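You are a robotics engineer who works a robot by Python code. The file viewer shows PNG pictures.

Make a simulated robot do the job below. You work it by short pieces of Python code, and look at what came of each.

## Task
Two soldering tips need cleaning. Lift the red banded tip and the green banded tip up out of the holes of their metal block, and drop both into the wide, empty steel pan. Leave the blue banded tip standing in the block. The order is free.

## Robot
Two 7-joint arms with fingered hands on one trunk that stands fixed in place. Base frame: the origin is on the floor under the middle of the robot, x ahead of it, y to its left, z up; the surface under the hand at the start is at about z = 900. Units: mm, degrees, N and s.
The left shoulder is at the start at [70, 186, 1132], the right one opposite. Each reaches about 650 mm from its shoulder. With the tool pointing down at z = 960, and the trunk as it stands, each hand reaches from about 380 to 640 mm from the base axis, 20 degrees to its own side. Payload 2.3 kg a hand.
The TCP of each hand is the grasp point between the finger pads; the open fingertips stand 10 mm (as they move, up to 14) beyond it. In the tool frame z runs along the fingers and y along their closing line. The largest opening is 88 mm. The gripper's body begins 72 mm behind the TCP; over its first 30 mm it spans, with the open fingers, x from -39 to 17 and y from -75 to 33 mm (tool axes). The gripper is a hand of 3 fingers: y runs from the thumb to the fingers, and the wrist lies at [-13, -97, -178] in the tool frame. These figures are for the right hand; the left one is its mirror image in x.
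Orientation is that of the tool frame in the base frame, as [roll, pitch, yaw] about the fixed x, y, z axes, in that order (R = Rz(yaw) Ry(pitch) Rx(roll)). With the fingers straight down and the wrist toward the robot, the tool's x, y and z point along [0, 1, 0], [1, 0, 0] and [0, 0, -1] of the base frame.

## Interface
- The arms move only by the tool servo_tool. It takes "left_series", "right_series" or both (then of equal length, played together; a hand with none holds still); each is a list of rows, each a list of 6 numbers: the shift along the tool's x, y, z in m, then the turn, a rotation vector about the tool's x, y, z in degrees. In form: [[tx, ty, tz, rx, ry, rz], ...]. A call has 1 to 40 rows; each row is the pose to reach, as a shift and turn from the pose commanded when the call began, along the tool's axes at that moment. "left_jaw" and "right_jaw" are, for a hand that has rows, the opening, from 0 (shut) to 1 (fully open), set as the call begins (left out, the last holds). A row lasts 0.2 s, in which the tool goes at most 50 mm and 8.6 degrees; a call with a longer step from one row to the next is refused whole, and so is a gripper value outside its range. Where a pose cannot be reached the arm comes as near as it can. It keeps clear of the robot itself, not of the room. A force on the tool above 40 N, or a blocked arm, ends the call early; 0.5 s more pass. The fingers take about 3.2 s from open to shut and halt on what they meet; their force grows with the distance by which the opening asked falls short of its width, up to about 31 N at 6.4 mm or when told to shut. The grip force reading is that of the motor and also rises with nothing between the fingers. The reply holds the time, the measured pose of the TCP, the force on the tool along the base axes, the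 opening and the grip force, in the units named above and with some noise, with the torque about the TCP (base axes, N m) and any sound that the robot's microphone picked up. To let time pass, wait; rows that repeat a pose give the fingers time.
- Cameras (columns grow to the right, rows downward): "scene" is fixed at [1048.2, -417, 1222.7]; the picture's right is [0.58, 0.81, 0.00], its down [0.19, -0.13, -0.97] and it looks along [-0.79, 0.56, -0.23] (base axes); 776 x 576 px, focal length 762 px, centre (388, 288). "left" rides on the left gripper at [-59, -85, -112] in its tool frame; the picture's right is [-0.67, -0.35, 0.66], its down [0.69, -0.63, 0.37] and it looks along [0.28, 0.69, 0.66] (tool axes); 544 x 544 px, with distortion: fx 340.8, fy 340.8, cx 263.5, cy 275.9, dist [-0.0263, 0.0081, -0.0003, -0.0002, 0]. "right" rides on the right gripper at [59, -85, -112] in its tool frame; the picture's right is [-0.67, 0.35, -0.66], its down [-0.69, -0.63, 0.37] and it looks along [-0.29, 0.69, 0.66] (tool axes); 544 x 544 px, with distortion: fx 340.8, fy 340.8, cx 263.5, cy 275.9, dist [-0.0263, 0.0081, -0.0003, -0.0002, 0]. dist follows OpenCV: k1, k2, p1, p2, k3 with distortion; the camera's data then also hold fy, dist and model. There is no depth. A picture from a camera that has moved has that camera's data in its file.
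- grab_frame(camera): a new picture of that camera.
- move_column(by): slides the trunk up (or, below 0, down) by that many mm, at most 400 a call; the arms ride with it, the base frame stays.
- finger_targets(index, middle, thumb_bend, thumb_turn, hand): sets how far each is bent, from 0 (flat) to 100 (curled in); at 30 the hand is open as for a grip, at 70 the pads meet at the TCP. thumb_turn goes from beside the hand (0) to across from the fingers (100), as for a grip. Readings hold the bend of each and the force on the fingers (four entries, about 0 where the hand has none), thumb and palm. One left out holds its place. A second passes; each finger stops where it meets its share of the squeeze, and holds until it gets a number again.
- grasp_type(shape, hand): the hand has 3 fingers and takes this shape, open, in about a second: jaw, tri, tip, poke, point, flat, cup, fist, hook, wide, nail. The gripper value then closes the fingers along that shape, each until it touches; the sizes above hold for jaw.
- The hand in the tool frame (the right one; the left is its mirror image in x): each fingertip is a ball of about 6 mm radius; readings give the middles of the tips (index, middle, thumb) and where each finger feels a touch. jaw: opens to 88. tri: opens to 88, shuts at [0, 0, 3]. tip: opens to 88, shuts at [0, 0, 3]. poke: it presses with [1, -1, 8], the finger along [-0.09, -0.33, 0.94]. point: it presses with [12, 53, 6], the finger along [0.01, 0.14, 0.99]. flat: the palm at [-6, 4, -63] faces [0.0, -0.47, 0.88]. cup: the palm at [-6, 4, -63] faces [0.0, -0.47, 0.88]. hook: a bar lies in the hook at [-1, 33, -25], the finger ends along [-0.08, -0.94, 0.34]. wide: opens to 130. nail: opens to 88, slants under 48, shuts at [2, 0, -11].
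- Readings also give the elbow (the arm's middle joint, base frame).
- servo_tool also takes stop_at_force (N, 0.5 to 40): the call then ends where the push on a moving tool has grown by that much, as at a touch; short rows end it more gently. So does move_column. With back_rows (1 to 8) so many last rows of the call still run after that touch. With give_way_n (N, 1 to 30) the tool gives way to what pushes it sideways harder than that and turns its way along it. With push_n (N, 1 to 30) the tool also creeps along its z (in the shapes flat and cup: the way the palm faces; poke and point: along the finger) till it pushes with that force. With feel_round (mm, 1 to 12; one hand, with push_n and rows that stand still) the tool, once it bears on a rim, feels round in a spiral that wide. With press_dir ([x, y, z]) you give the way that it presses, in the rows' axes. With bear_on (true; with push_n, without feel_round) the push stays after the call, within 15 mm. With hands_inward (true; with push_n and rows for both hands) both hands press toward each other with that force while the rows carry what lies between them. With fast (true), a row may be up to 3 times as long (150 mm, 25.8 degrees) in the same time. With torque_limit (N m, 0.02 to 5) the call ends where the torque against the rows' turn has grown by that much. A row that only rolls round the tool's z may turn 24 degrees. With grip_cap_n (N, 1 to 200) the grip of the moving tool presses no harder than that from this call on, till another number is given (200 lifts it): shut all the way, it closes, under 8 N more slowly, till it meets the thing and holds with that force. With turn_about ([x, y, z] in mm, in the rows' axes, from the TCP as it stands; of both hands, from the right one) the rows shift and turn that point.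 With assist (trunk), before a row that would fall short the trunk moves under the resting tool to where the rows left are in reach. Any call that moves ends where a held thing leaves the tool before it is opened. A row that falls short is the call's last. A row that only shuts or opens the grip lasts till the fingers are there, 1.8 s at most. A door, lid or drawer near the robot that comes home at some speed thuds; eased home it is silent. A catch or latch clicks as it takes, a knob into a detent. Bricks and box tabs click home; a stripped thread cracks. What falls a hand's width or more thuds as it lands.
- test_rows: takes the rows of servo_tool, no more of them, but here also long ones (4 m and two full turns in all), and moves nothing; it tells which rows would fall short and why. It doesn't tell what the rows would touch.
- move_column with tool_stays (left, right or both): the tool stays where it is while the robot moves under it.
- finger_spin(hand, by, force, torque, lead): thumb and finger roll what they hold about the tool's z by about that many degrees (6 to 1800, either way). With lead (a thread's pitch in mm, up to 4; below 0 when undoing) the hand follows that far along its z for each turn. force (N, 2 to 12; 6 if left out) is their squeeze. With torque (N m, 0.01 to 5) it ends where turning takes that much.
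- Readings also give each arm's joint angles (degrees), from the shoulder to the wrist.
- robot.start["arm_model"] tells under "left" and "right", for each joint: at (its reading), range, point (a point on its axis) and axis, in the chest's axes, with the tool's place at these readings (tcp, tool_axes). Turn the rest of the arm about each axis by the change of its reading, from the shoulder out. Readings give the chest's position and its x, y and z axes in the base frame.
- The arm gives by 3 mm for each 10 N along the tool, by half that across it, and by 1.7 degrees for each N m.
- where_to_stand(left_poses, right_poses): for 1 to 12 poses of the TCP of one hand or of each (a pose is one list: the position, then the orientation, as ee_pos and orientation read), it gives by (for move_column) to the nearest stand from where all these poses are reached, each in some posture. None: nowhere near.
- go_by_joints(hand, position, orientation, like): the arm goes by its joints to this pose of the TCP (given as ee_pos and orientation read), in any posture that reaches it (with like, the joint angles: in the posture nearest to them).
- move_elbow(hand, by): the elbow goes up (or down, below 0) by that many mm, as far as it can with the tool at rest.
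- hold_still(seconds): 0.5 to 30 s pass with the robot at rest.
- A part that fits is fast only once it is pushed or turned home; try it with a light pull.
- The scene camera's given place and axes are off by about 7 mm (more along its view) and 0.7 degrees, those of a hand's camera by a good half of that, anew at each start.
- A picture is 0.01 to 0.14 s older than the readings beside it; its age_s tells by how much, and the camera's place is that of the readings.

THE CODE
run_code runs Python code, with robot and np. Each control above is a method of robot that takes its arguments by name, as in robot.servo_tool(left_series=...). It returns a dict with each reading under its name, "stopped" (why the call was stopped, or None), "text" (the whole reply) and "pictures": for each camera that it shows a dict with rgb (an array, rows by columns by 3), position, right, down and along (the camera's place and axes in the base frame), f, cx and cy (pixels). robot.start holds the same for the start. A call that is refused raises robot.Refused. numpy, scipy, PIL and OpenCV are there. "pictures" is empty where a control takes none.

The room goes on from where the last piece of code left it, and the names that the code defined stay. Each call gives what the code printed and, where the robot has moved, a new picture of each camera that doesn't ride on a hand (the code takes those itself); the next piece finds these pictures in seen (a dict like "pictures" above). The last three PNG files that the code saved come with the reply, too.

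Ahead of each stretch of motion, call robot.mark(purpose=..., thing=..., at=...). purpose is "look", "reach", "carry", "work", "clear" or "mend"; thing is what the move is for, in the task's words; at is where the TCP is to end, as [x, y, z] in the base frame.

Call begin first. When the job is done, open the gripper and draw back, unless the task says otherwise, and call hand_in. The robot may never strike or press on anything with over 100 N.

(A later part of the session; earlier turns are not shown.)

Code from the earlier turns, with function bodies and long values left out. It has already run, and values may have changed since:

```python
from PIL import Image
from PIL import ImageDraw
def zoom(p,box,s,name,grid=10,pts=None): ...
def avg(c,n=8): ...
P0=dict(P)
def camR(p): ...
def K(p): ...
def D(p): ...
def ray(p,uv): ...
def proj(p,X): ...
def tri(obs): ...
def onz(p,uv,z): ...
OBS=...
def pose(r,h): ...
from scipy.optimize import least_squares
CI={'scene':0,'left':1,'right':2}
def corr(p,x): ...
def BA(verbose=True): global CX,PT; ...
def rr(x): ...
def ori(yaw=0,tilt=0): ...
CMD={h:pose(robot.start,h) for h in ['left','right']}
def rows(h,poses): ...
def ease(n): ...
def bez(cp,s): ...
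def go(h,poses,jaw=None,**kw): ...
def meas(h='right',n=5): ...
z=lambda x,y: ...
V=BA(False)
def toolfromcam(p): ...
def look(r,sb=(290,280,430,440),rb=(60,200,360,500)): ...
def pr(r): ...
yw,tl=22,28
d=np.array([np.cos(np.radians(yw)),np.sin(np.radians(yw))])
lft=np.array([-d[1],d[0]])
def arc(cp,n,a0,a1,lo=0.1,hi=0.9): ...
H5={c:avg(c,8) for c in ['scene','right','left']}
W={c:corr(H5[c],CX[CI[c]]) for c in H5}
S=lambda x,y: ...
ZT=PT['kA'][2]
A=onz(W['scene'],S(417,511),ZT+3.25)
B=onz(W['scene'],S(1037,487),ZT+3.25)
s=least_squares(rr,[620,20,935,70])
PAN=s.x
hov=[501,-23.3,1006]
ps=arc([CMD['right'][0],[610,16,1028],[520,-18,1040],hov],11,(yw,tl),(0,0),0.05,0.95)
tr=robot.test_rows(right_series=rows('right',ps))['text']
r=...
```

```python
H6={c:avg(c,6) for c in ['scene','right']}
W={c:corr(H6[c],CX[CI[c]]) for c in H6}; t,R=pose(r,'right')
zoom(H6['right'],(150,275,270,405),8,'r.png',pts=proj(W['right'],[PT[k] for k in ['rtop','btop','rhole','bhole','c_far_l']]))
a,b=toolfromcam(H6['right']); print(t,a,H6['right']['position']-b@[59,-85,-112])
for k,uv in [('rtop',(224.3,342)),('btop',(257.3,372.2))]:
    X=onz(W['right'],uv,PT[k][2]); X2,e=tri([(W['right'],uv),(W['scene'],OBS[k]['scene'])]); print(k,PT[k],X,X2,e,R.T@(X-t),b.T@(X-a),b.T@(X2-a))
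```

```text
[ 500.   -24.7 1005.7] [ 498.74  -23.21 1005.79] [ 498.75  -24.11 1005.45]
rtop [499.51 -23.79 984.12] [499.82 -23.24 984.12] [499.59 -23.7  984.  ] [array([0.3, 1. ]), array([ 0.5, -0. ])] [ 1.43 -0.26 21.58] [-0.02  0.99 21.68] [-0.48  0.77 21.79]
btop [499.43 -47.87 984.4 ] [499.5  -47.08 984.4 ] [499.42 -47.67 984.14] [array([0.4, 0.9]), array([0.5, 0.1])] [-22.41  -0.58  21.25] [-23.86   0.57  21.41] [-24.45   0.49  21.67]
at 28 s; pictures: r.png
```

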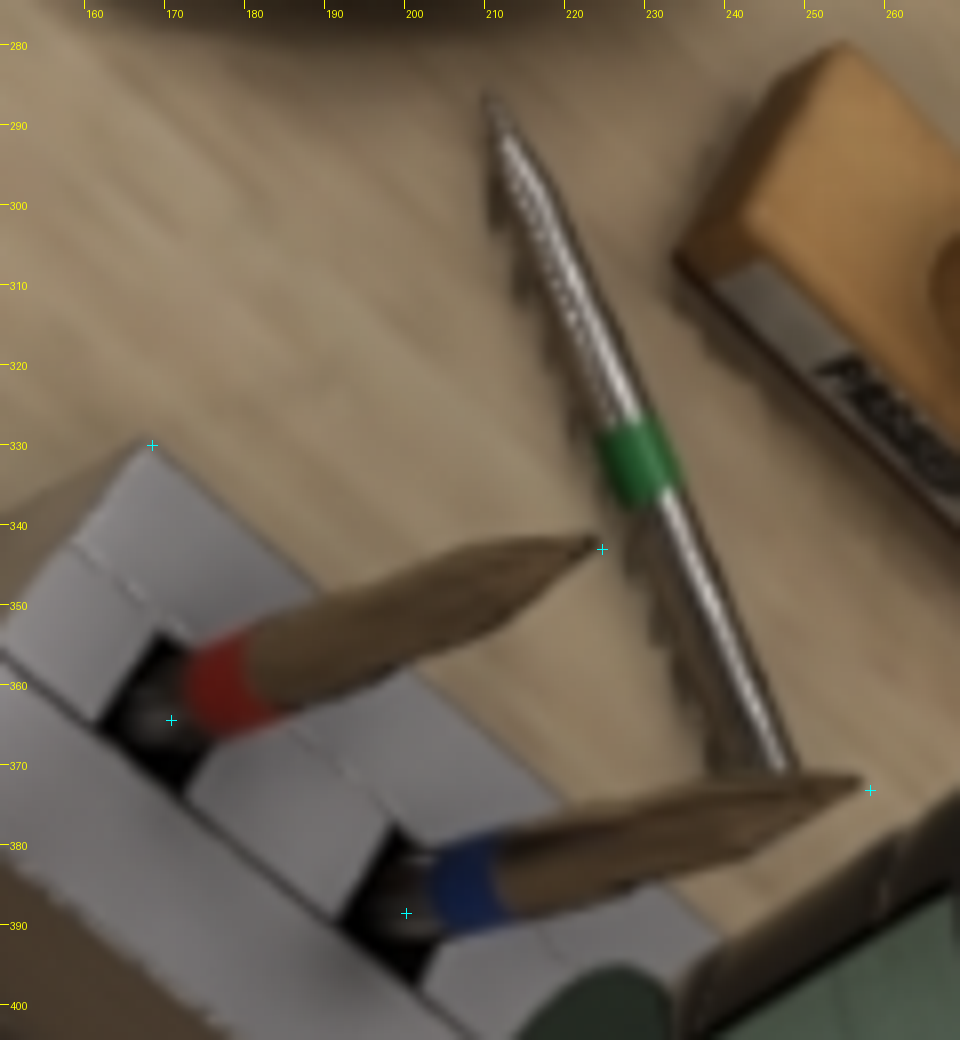

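```python
g=[500.8,-23.2,971.5]
pts=bez([CMD['right'][0],g],ease(8))
r=go('right',[(p,ori()) for p in pts],jaw=0.18)
H7={c:avg(c,6) for c in ['scene','right']}
W={c:corr(H7[c],CX[CI[c]]) for c in H7}; t,R=pose(r,'right'); ft=np.array(r['right_fingertips'])@R.T+t
print(R.T@(PT['rtop']-t))
zoom(H7['scene'],(350,320,430,410),11,'s.png',pts=proj(W['scene'],ft))
zoom(H7['right'],(190,270,310,400),8,'r.png',pts=proj(W['right'],list(ft)+[t+R@[0,0,3]]))
```

```text
t: 32.5
right_ee_pos: [499.7, -24.7, 970.7]
right_orientation: [179.8, -0.1, 90.0]
right_wrist_force: [-0.1, -0.4, -0.5]
right_moment: [-0.01, 0.0, 0.02]
right_grip_width: 15.2
right_grasp_force: 0.2
right_shape: tip
right_bend: [71.0, 95.0, 63.0, 100.0]
right_finger forces: [0.4, 0.0, 0.0, 0.0, 0.5, 0.0]
right_fingertips: [[1.2, 7.2, 1.1], [-6.4, -3.2, -42.0], [1.4, -9.7, 0.5]]
right_touch: [[0.8, 2.2, 1.9], -, [0.1, -3.5, 0.9]]
right_joint angles: [129.1, -4.2, 33.6, 83.8, -78.0, -34.2, 80.8]
right_elbow: [255.6, -158.7, 1260.1]
right joints allow a turn about the tool's z of: [40.0, -80.0]
trunk travel left (down, up): [-690.0, 150.0]
chest position: [5.2, 1.8, 1133.6]
chest axes: [[1.0, 0.0, -0.005], [0.0, 1.0, -0.0017], [0.005, 0.0017, 1.0]]
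[  0.94  -0.15 -13.42]
at 33 s; pictures: scene, s.png, r.png
```

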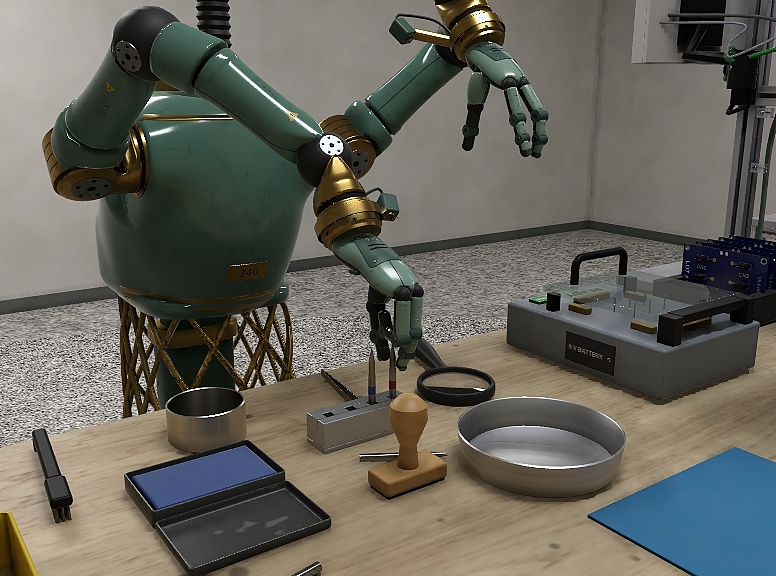

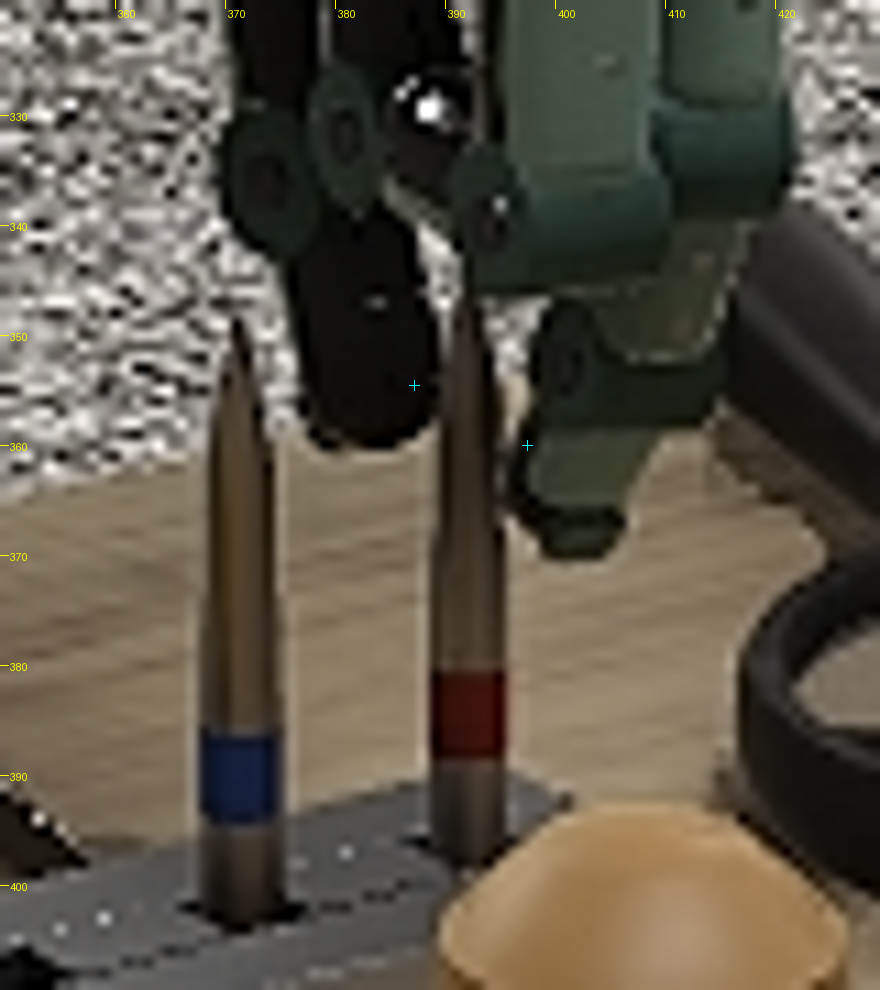

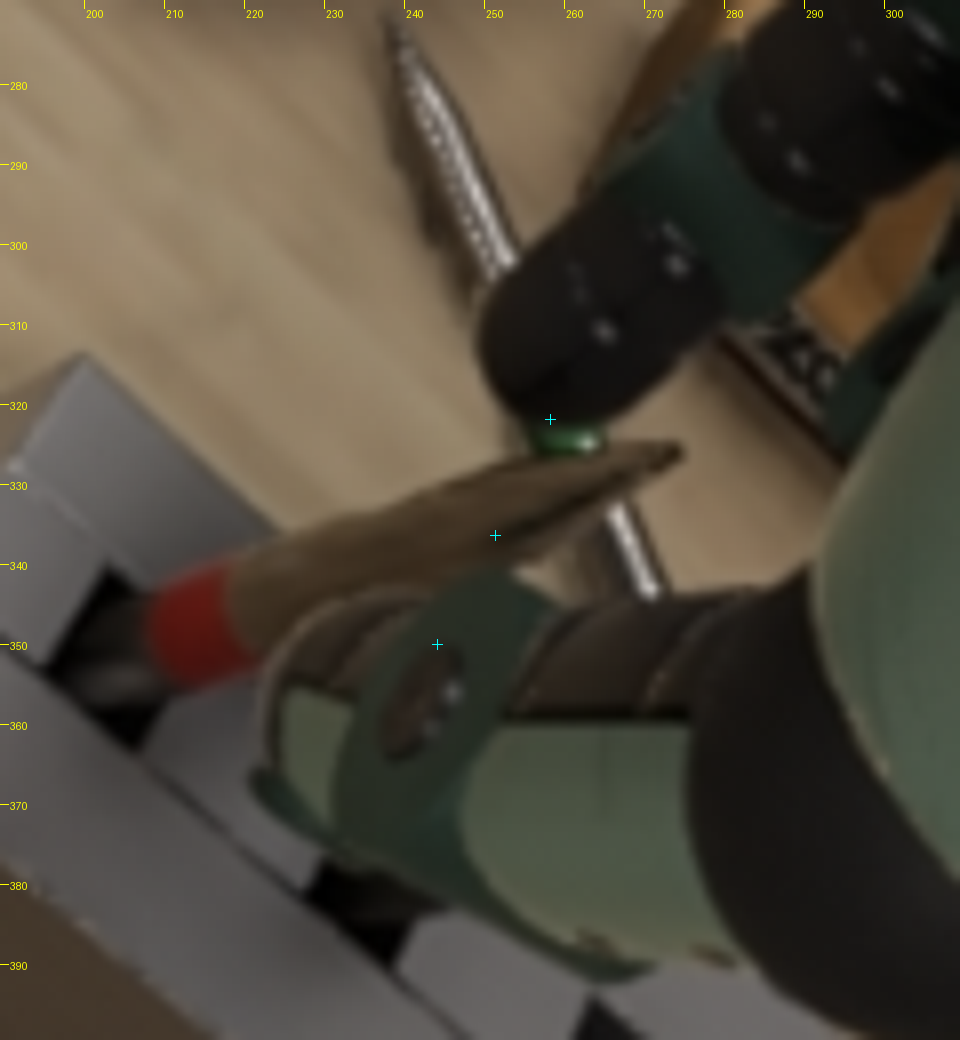

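```python
g=[500.4,-23.2,968.5]
r=go('right',[(g,ori())]*7,jaw=0,grip_cap_n=7)
def look2(r,sb=(350,320,430,410),rb=(190,270,310,400)):
    H={c:avg(c,2) for c in ['scene','right']}
    W={c:corr(H[c],CX[CI[c]]) for c in H}; t,R=pose(r,'right'); ft=np.array(r['right_fingertips'])@R.T+t
    zoom(H['scene'],sb,max(2,900//max(sb[2]-sb[0],sb[3]-sb[1])),'s.png',pts=proj(W['scene'],ft),grid=20)
    zoom(H['right'],rb,max(2,900//max(rb[2]-rb[0],rb[3]-rb[1])),'r.png',pts=proj(W['right'],ft),grid=20)
    return W
W8=look2(r)
```

```text
t: 34.6
right_ee_pos: [499.9, -22.9, 967.4]
right_orientation: [179.8, -0.1, 90.0]
right_wrist_force: [-0.6, 0.2, 0.2]
right_mean force: [0.3, 0.04, 0.17]
right_moment: [-0.04, -0.02, -0.02]
right_grip_width: 2.1
right_grasp_force: 3.1
right_shape: tip
right_bend: [69.0, 98.0, 68.0, 100.0]
right_finger forces: [2.5, 0.1, 0.1, 0.0, 2.7, 0.0]
right_fingertips: [[2.2, 5.7, 3.9], [-6.7, -3.2, -46.2], [0.4, -8.4, 1.7]]
right_touch: [[0.5, 2.4, 4.1], -, [-0.6, -2.6, 1.7]]
right_joint angles: [128.9, -4.6, 33.2, 84.0, -78.4, -33.7, 81.5]
right_elbow: [259.8, -155.2, 1260.3]
right joints allow a turn about the tool's z of: [40.0, -80.0]
trunk travel left (down, up): [-690.0, 150.0]
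chest position: [5.3, 1.8, 1133.6]
chest axes: [[1.0, 0.0, -0.005], [0.0, 1.0, -0.0016], [0.005, 0.0016, 1.0]]
at 35 s; pictures: scene, s.png, r.png
```

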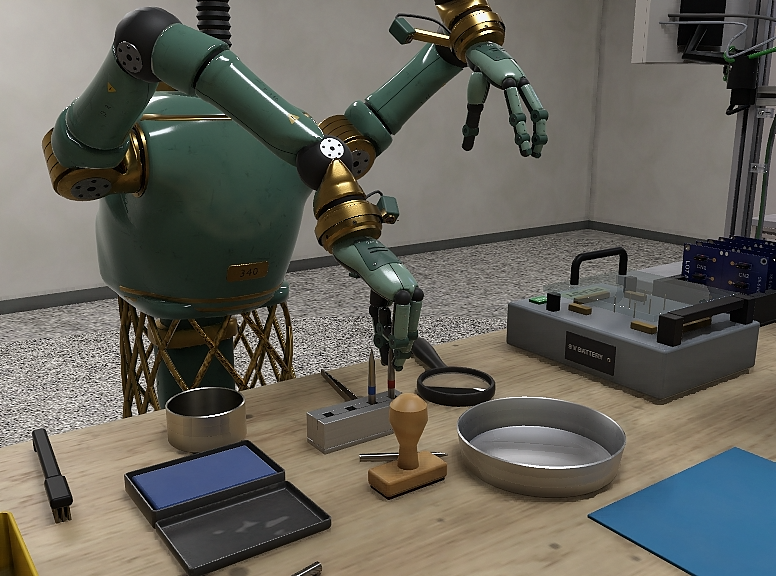

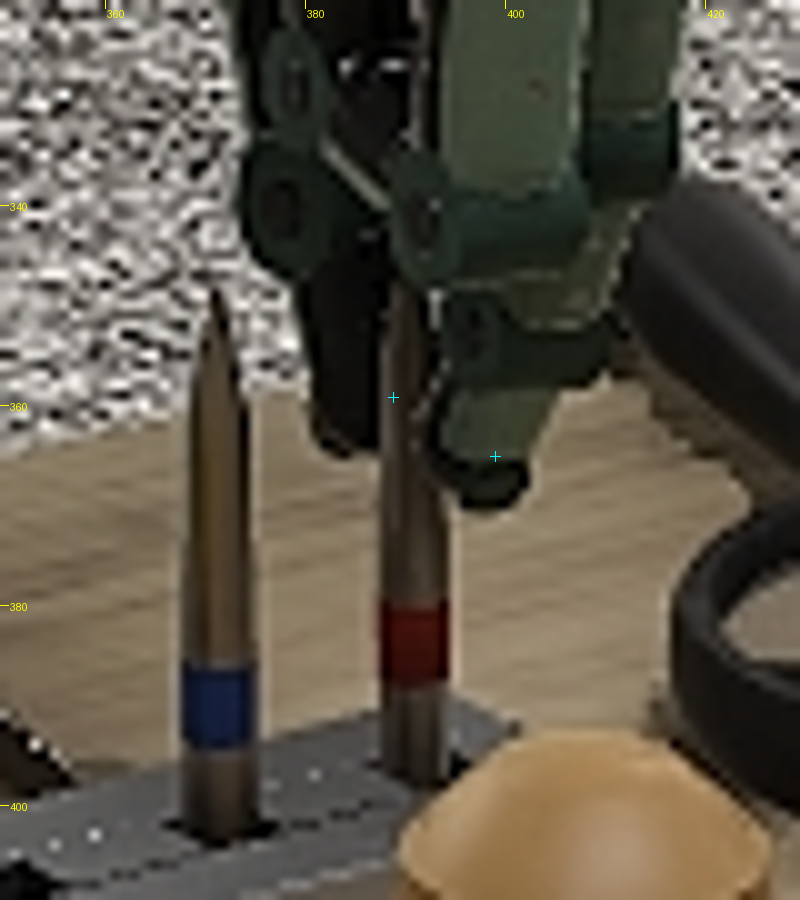

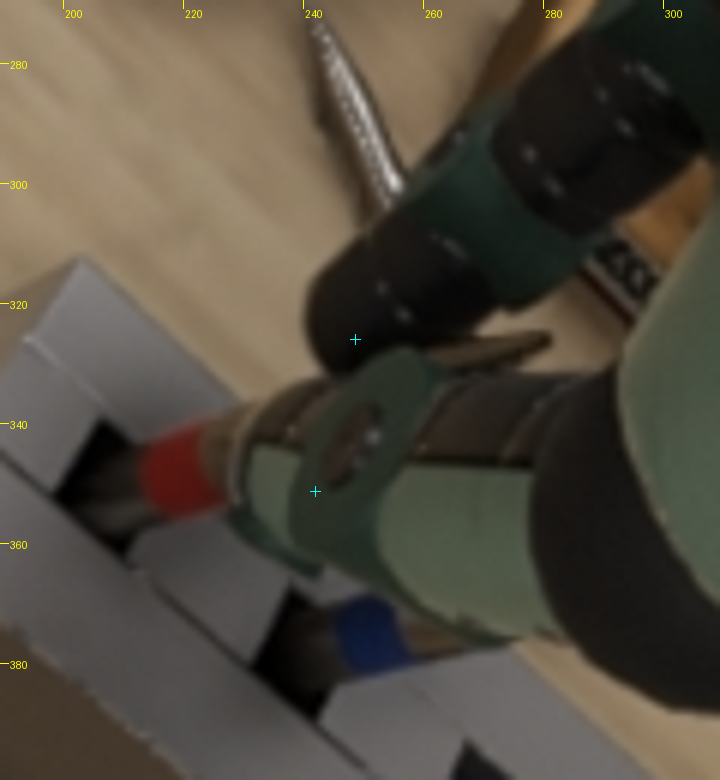

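```python
c=PAN[:2]-12*d+10*lft; dropR=[c[0],c[1],978]
robot.mark(purpose='carry',thing='red banded tip',at=[float(x) for x in dropR])
pts=bez([g,[g[0],g[1],1004]],ease(6))
r=go('right',[(p,ori()) for p in pts])
W9=look2(r,sb=(320,280,450,430),rb=(150,270,310,420))
```

```text
t: 36.1
right_ee_pos: [499.3, -24.0, 1003.7]
right_orientation: [179.8, -0.1, 90.0]
right_wrist_force: [-0.9, 0.3, 0.1]
right_moment: [0.0, -0.06, -0.01]
right_grip_width: 2.9
right_grasp_force: 2.7
right_shape: tip
right_bend: [69.0, 98.0, 68.0, 100.0]
right_finger forces: [2.4, 0.1, 0.0, 0.0, 2.6, 0.0]
right_fingertips: [[1.7, 5.8, 2.8], [-6.7, -3.2, -46.2], [-1.0, -8.7, 3.3]]
right_touch: [[0.2, 2.4, 3.2], -, [0.1, -4.1, 2.2]]
right_joint angles: [132.5, -1.8, 37.1, 82.8, -72.6, -38.6, 73.7]
right_elbow: [251.1, -166.2, 1273.9]
right joints allow a turn about the tool's z of: [40.0, -80.0]
trunk travel left (down, up): [-690.0, 150.0]
chest position: [5.2, 1.7, 1133.6]
chest axes: [[1.0, 0.0, -0.0049], [0.0, 1.0, -0.0016], [0.0049, 0.0016, 1.0]]
at 36 s; pictures: scene, s.png, r.png
```

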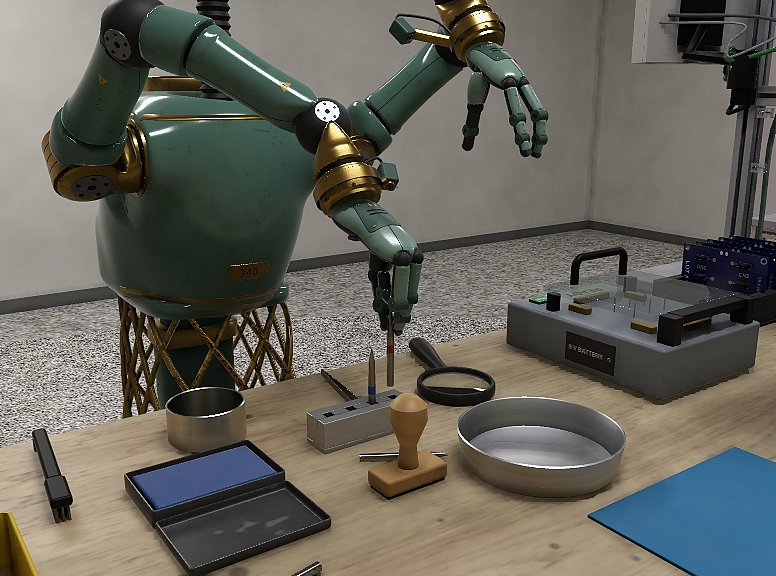

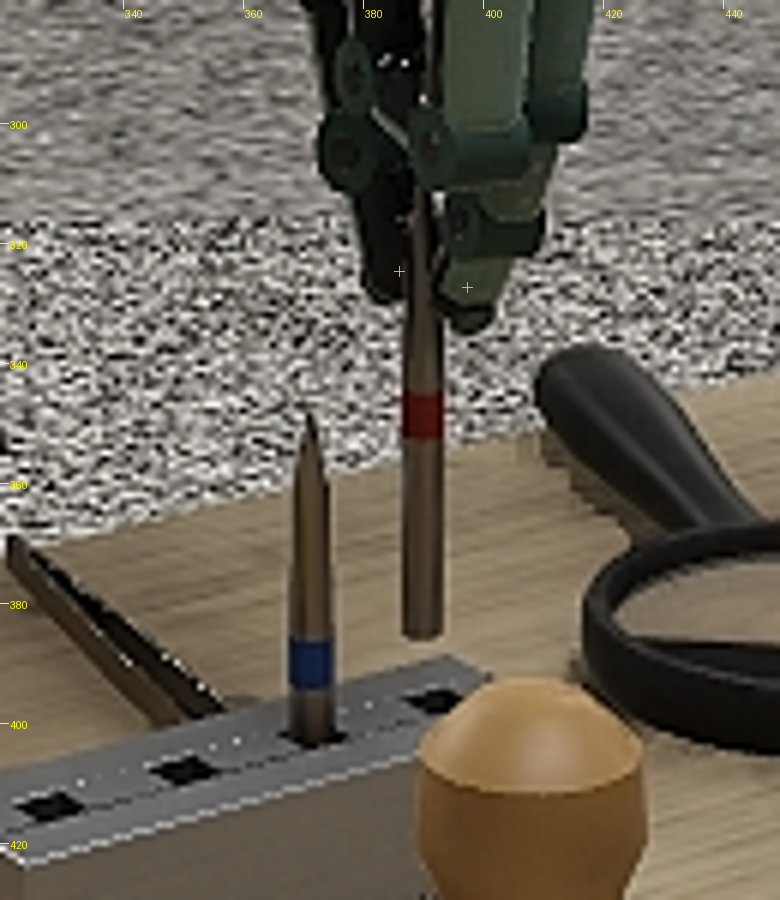

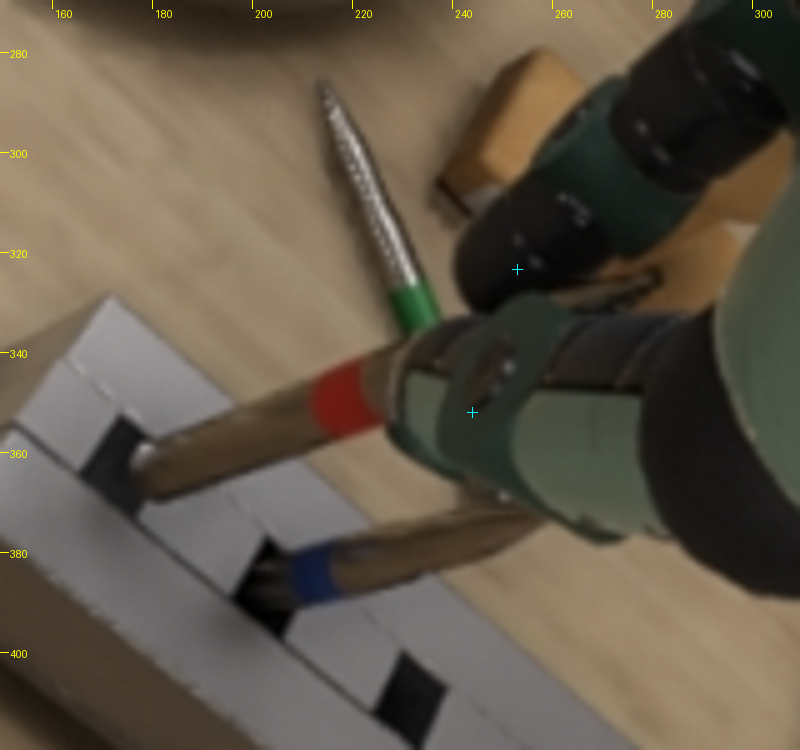

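```python
dropR=[c[0],c[1],976]
ps=arc([CMD['right'][0],[520,-15,1030],[c[0],c[1],1035],dropR],14,(0,0),(yw,tl),0.05,0.95)
tr=robot.test_rows(right_series=rows('right',ps))['text'];print(tr)
if 'every row' in tr:
    r=go('right',ps)
    W10=look2(r,sb=(440,320,640,510),rb=(0,200,344,544))
```

```text
every row is in reach
right fingertips at the last pose, as now bent (base frame): [[621.0, 47.0, 976.0], [595.0, 27.0, 1015.0], [609.0, 40.0, 970.0]]
t: 39.4
right_ee_pos: [617.5, 45.8, 974.2]
right_orientation: [152.0, -0.1, 111.8]
right_wrist_force: [-0.3, 0.7, 0.4]
right_moment: [0.01, 0.0, -0.02]
right_grip_width: 1.0
right_grasp_force: 3.8
right_shape: tip
right_bend: [68.0, 98.0, 68.0, 100.0]
right_finger forces: [2.5, 0.1, 0.0, 0.0, 2.6, 0.0]
right_fingertips: [[0.9, 6.4, 3.8], [-6.7, -3.2, -46.2], [1.6, -7.5, 2.4]]
right_touch: [[-0.1, 2.6, 3.0], -, [0.1, -2.8, 3.8]]
right_joint angles: [103.2, -8.2, 37.2, 47.7, -130.3, -13.5, 98.1]
right_elbow: [292.6, -137.7, 1165.2]
right joints allow a turn about the tool's z of: [40.0, -30.0]
trunk travel left (down, up): [-690.0, 150.0]
chest position: [6.4, 1.6, 1133.3]
chest axes: [[1.0, 0.0, -0.0056], [0.0, 1.0, -0.0019], [0.0056, 0.0019, 1.0]]
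at 39 s; pictures: scene, s.png, r.png
```

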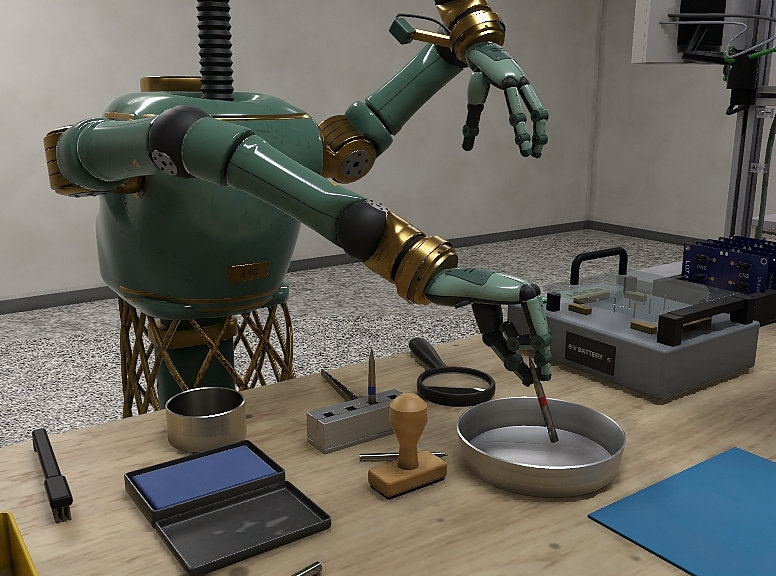

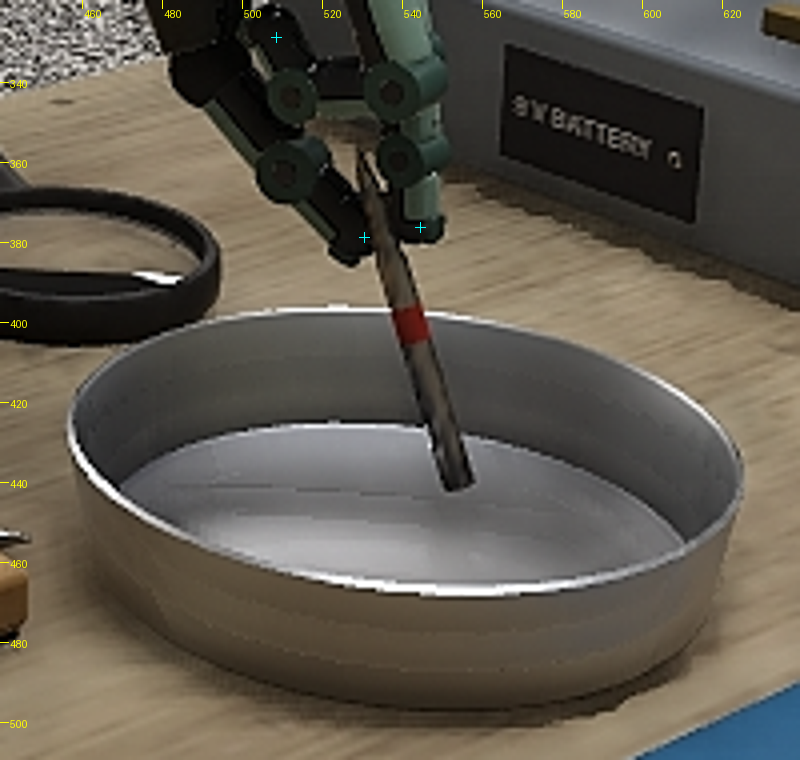

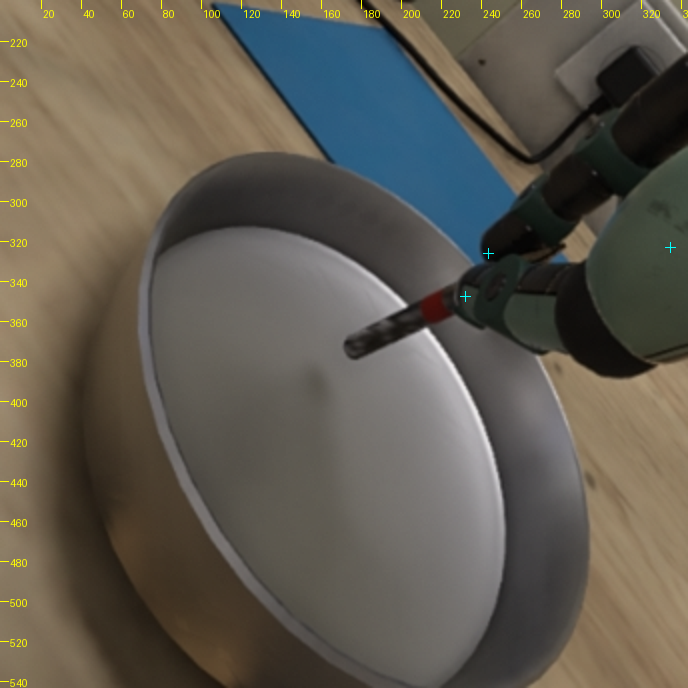

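```python
H10={c:avg(c,4) for c in ['scene','right','left']}; r10=r
robot.mark(purpose='clear',thing='red banded tip',at=[float(x) for x in dropR])
r=go('right',[CMD['right']]*3,jaw=0.45)
W11=look2(r,sb=(380,220,640,510),rb=(0,200,344,544))
```

```text
t: 41.4
right_ee_pos: [617.6, 45.7, 974.3]
right_orientation: [152.0, -0.1, 111.8]
right_wrist_force: [-0.6, 0.3, -0.2]
right_mean force: [-0.08, -0.01, 0.0]
right_moment: [0.0, -0.03, 0.0]
right_grip_width: 40.2
right_grasp_force: 0.0
right_shape: tip
right_bend: [52.0, 93.0, 52.0, 100.0]
right_finger forces: [0.0, 0.1, 0.0, 0.0, 0.0, 0.0]
right_fingertips: [[-0.2, 25.3, 3.2], [-7.1, -2.5, -40.0], [0.0, -28.1, 1.1]]
right_joint angles: [103.2, -8.2, 37.2, 47.7, -130.2, -13.5, 98.0]
right_elbow: [293.7, -140.2, 1167.6]
right joints allow a turn about the tool's z of: [40.0, -30.0]
trunk travel left (down, up): [-690.0, 150.0]
chest position: [6.4, 1.6, 1133.3]
chest axes: [[1.0, 0.0, -0.0055], [0.0, 1.0, -0.0018], [0.0055, 0.0018, 1.0]]
at 41 s; pictures: scene, s.png, r.png
```

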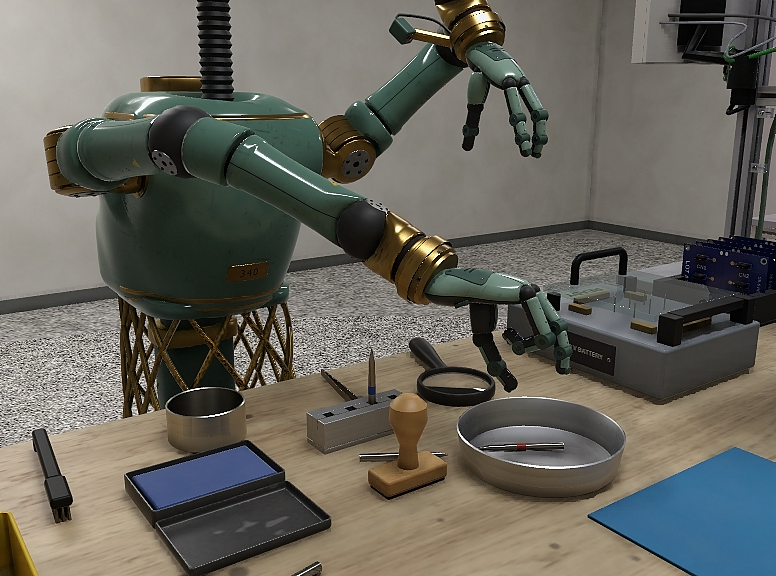

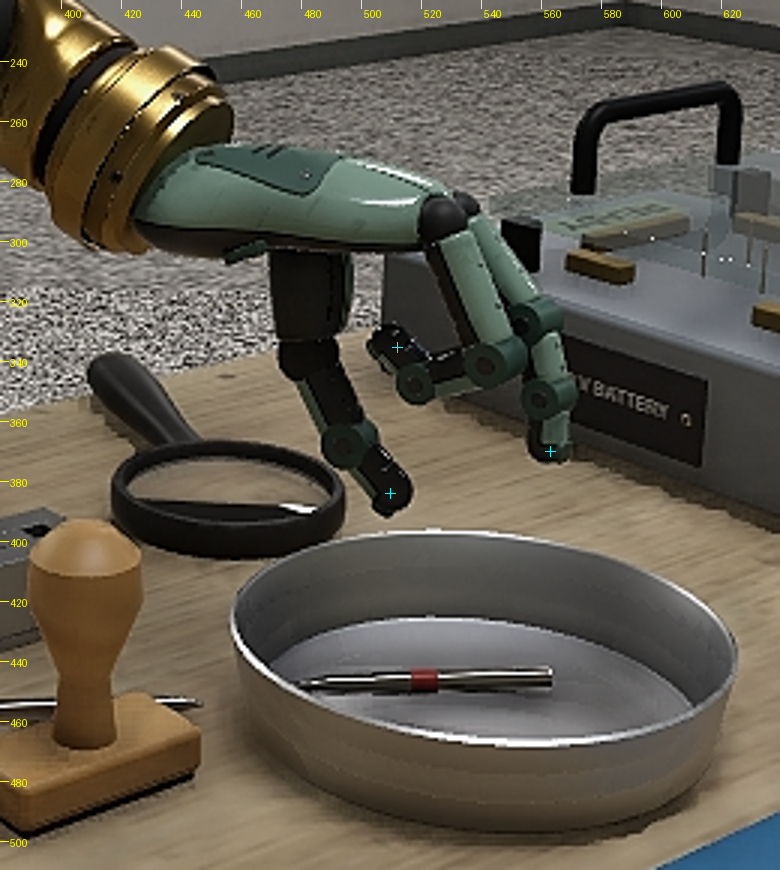

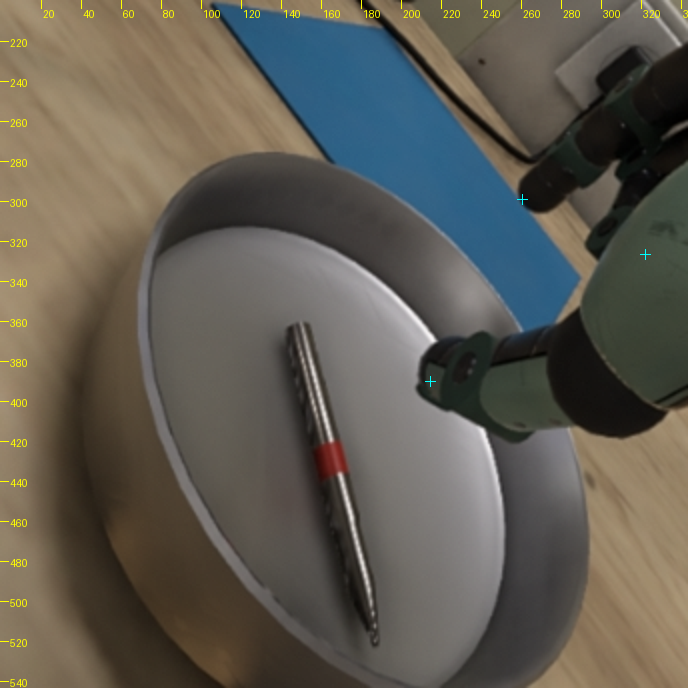

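```python
H11={c:avg(c,5) for c in ['scene','right','left']}; r11=r
W11={c:corr(H11[c],CX[CI[c]]) for c in H11}
t,R=pose(r11,'right')
def ontool(p,uv,x,t,R):
    o,dd=ray(p,uv); o=R.T@(o-t); dd=R.T@dd; return o+dd*(x-o[0])/dd[0]
S3=lambda x,y:(380+x/3-.5,220+y/3-.5)
for n,q,x in [('mMCP',(443,218),-15),('iMCP',(463,208),9),('mPIP',(485,366),-20),('mDIP',(413,387),-16),('iPIP',(530,318),-3),('iDIP',(540,398),-5),('itip',(548,447),0),('tbase',(312,255),0),('tMCP',(307,357),0),('tIP',(343,446),-8),('ttip',(390,492),0),('cuff',(135,150),-13)]:
    print(n,ontool(W11['scene'],S3(*q),x,t,R))
Image.fromarray(H11['left']['rgb']).crop((244,0,544,300)).resize((1200,1200),Image.BICUBIC).save('l.png')
zoom(H11['scene'],(400,230,590,410),6,'s.png')
zoom(P0['scene'],(380,0,560,170),6,'s2.png')
```

```text
mMCP [-15.    31.07 -70.45]
iMCP [  9.    26.34 -69.74]
mPIP [-20.    27.25 -28.33]
mDIP [-16.     1.78 -28.85]
iPIP [ -3.    37.46 -34.78]
iDIP [ -5.    31.42 -12.88]
itip [ 0.   25.19  1.83]
tbase [  0.   -20.36 -73.67]
tMCP [  0.   -35.87 -45.77]
tIP [ -8.   -31.94 -18.11]
ttip [  0.   -28.1    0.48]
cuff [ -13.    -54.58 -123.4 ]
at 41 s; pictures: l.png, s.png, s2.png
```

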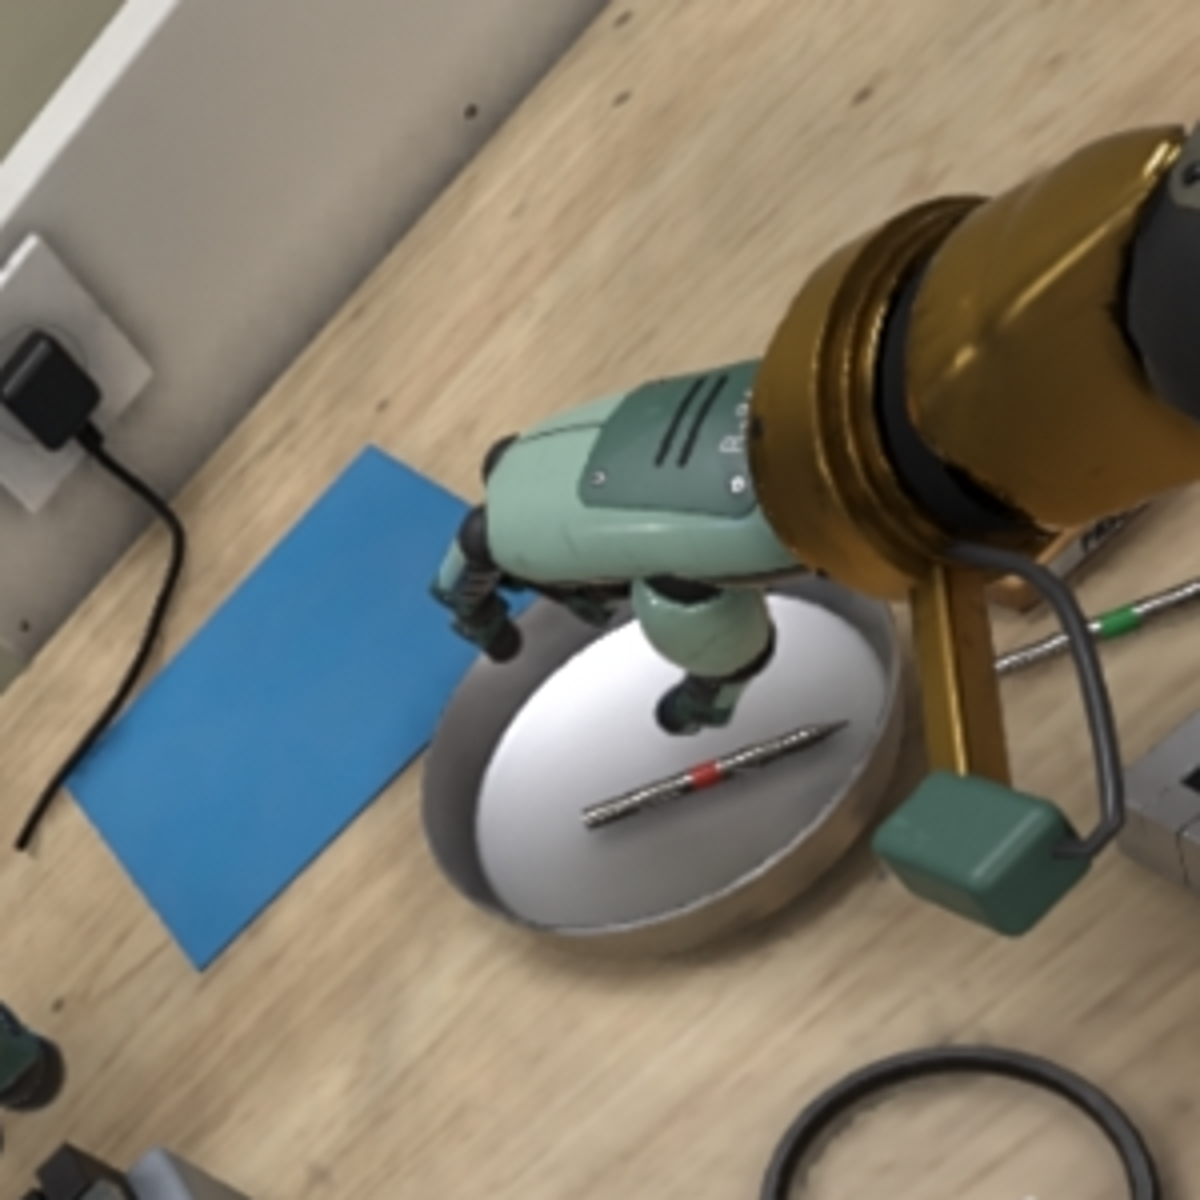

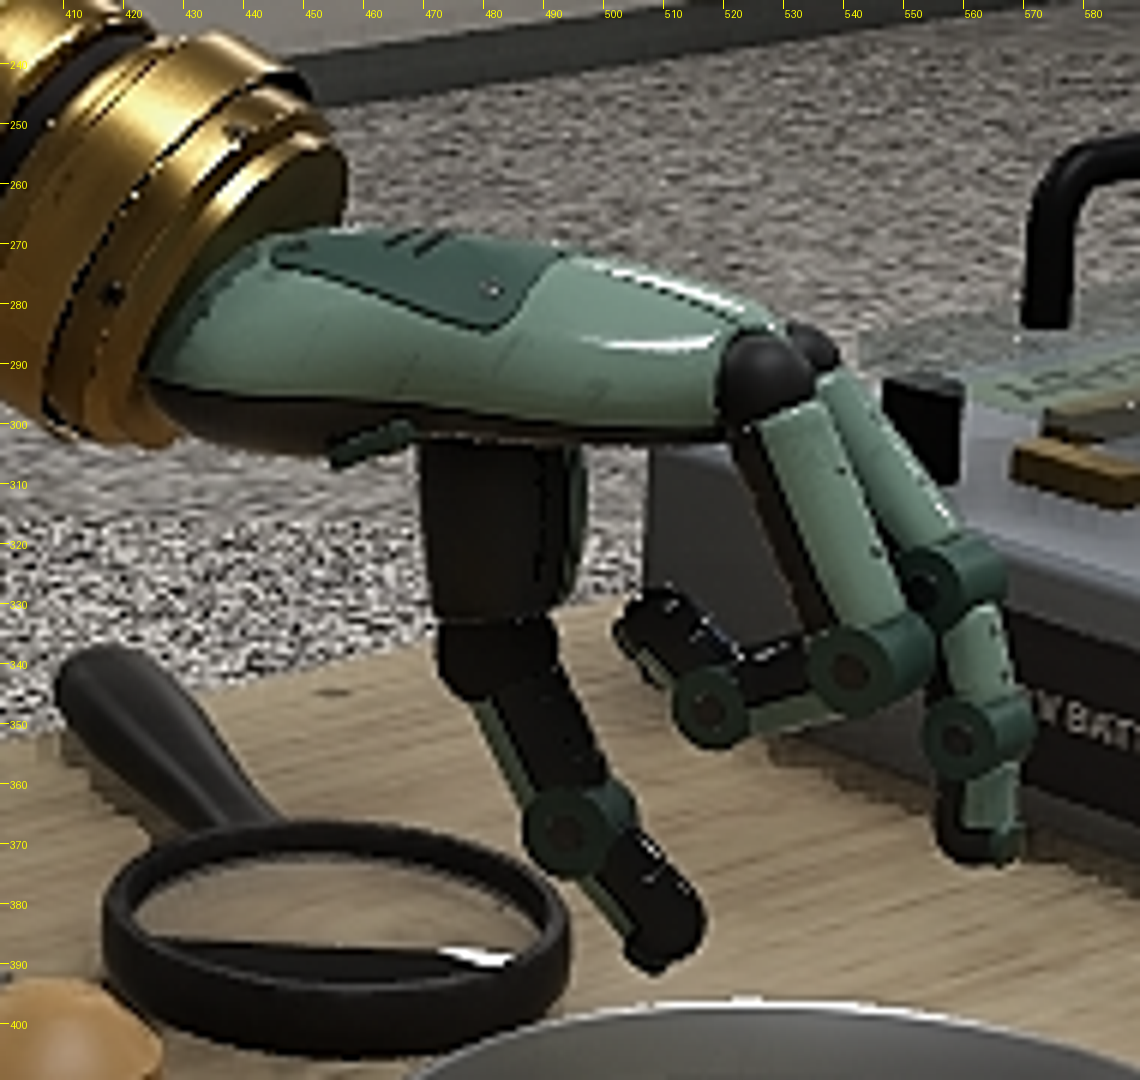

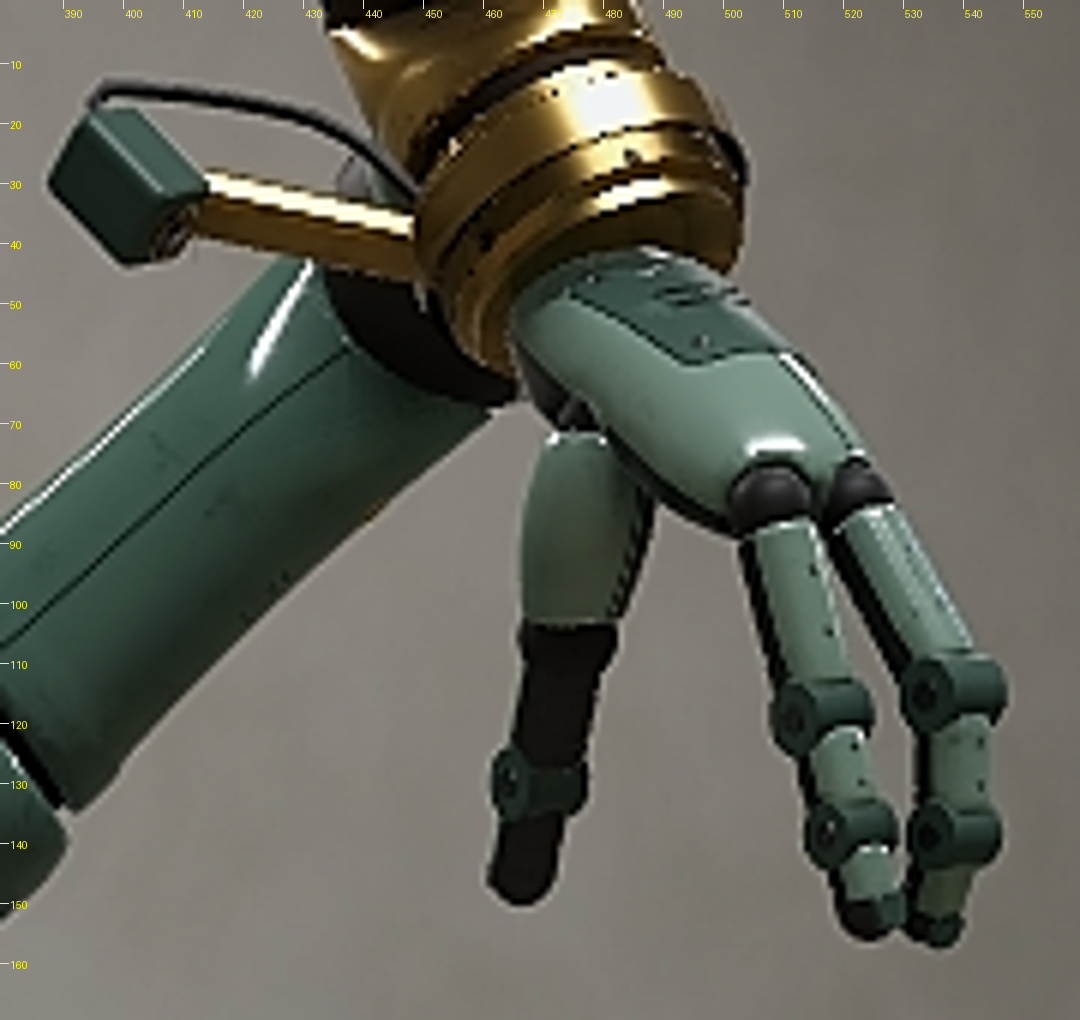

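```python
W6={c:corr(H6[c],CX[CI[c]]) for c in H6}
Z8=lambda x,y:(150+x/8-.5,275+y/8-.5)
Bp,e=tri([(W6['right'],Z8(486,90)),(W6['scene'],S(1037,487)),(corr(H5['left'],CX[1]),(480.8,171.5))]);print('point',Bp,e)
Gb,e=tri([(W6['right'],Z8(640,460)),(W11['left'],(244+1118/4-.5,622/4-.5))]);print('band',Gb,e)
zr=904.3
for q in [(486,90),(540,210),(640,460),(772,760)]: print(onz(W6['right'],Z8(*q),zr))
print(onz(W6['scene'],S(417,511),zr),onz(W6['scene'],S(1037,487),zr))
def caps(h):
    C=[((9,26.3,-69.7),(6,37,-34),8,'iprox'),((6,37,-34),(4,28,-14),8.5,'imid'),((4,28,-14),(2,14.5,-9),7,'idist'),
       ((-15,31,-70.5),(-12,26,-27),8.5,'mprox'),((-12,26,-27),(-8,0,-28),9,'mmid'),
       ((14,-22,-78),(12,-33,-46),12,'tmeta'),((12,-33,-46),(6,-29,-20),9,'tprox'),((6,-29,-20),(2,-14.5,-9),7.5,'tdist'),
       ((-26,-42,-108),(-14,22,-76),13,'palm'),((3,-42,-108),(6,18,-76),13,'palm'),
       ((-13,-65,-136),(-13,-97,-178),30,'wrist'),((62,-93,-120),(62,-93,-120.1),17,'cam'),((15,-68,-120),(60,-92,-120),8,'brk')]
    out=[]
    for a,b,rad,n in C:
        a,b=np.array(a,float),np.array(b,float)
        for u in np.linspace(0,1,max(2,int(np.linalg.norm(a-b)/5))): out.append((*(a+(b-a)*u),rad,n))
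    ax=np.array([0,.607,.795]);e2=np.cross(ax,[1,0,0])
    for l in [-10,0,12]:
        for th in np.linspace(0,2*np.pi,24,endpoint=False): out.append((*(np.array([-13,-56,-125])+l*ax+27*(np.cos(th)*np.array([1,0,0])+np.sin(th)*e2)),7,'cuff'))
    X=np.array([o[:3] for o in out]); 
    if h=='left': X[:,0]*=-1
    return X,np.array([o[3] for o in out]),[o[4] for o in out]
def dbox(X,lo,hi): 
    q=np.maximum(np.array(lo)-X,X-np.array(hi)); return np.linalg.norm(np.maximum(q,0),axis=1)+np.minimum(q.max(1),0)
def dseg(X,a,b):
    a,b=np.array(a,float),np.array(b,float);u=np.clip((X-a)@(b-a)/((b-a)@(b-a)),0,1);return np.linalg.norm(X-a-u[:,None]*(b-a),axis=1)
def clear(X,rad):
    rho=np.c_[np.linalg.norm(X[:,:2]-PAN[:2],axis=1),X[:,2]]
    rk=np.c_[np.linalg.norm(X[:,:2]-[598,-79.3],axis=1),X[:,2]]
    prof=[(8,916),(7,937),(15,961),(14.5,971),(6,979),(0,980)]
    dk=np.min([dseg(rk,a,b) for a,b in zip(prof,prof[1:])],0); ins=(rk[:,0]<np.interp(rk[:,1],[p[1] for p in prof],[p[0] for p in prof]))&(rk[:,1]<980); dk[ins]*=-1
    return {'blue':dseg(X,(499.3,-47.8,930),(499.3,-47.8,982))-3.3-rad,'block':dbox(X,(483.5,-109,900),(514.5,-10,930.3))-rad,
      'sbase':dbox(X,(584,-109,900),(612.3,-49,916))-rad,'knob':dk-rad,'pan':dseg(rho,(65,902),(72,931))-rad}
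def report(h,t,R,cp=None):
    X,rad,nm=cp or caps(h); D=clear(X@R.T+t,rad); return {k:(round(float(v.min()),1),nm[v.argmin()]) for k,v in D.items()}
def overlay(p,h,t,R,box,s,name,cp=None):
    X,rad,nm=cp or caps(h); Xw=X@R.T+t; uv=proj(p,Xw); dep=(Xw-p['position'])@p['along']
    im=Image.fromarray(p['rgb']).crop(box).resize(((box[2]-box[0])*s,(box[3]-box[1])*s),Image.BICUBIC); dr=ImageDraw.Draw(im)
    for (u,v),rr_,z in zip(uv,rad,dep):
        x,y,q=(u-box[0]+.5)*s,(v-box[1]+.5)*s,rr_*p['f']/z*s; dr.ellipse([x-q,y-q,x+q,y+q],outline='red')
    im.save(name)
overlay(W11['scene'],'right',*pose(r11,'right'),(340,180,590,410),4,'s.png')
overlay(W11['left'],'right',*pose(r11,'right'),(300,0,544,260),4,'l.png')
overlay(V['scene'],'left',*pose(robot.start,'left'),(380,0,560,170),5,'s2.png')
```

```text
point [583.16 -23.47 904.49] [array([1.9, 0.6]), array([ 0.5, -0.1]), array([-0.2,  1.3])]
band [564.46 -58.8  902.46] [array([1.6, 0.1]), array([-0.3,  1.3])]
[582.4  -21.98 904.3 ]
[576.13 -33.73 904.3 ]
[562.16 -56.76 904.3 ]
[546.65 -84.98 904.3 ]
[543.26 -90.96 904.3 ] [582.83 -23.72 904.3 ]
at 41 s; pictures: s.png, l.png, s2.png
```

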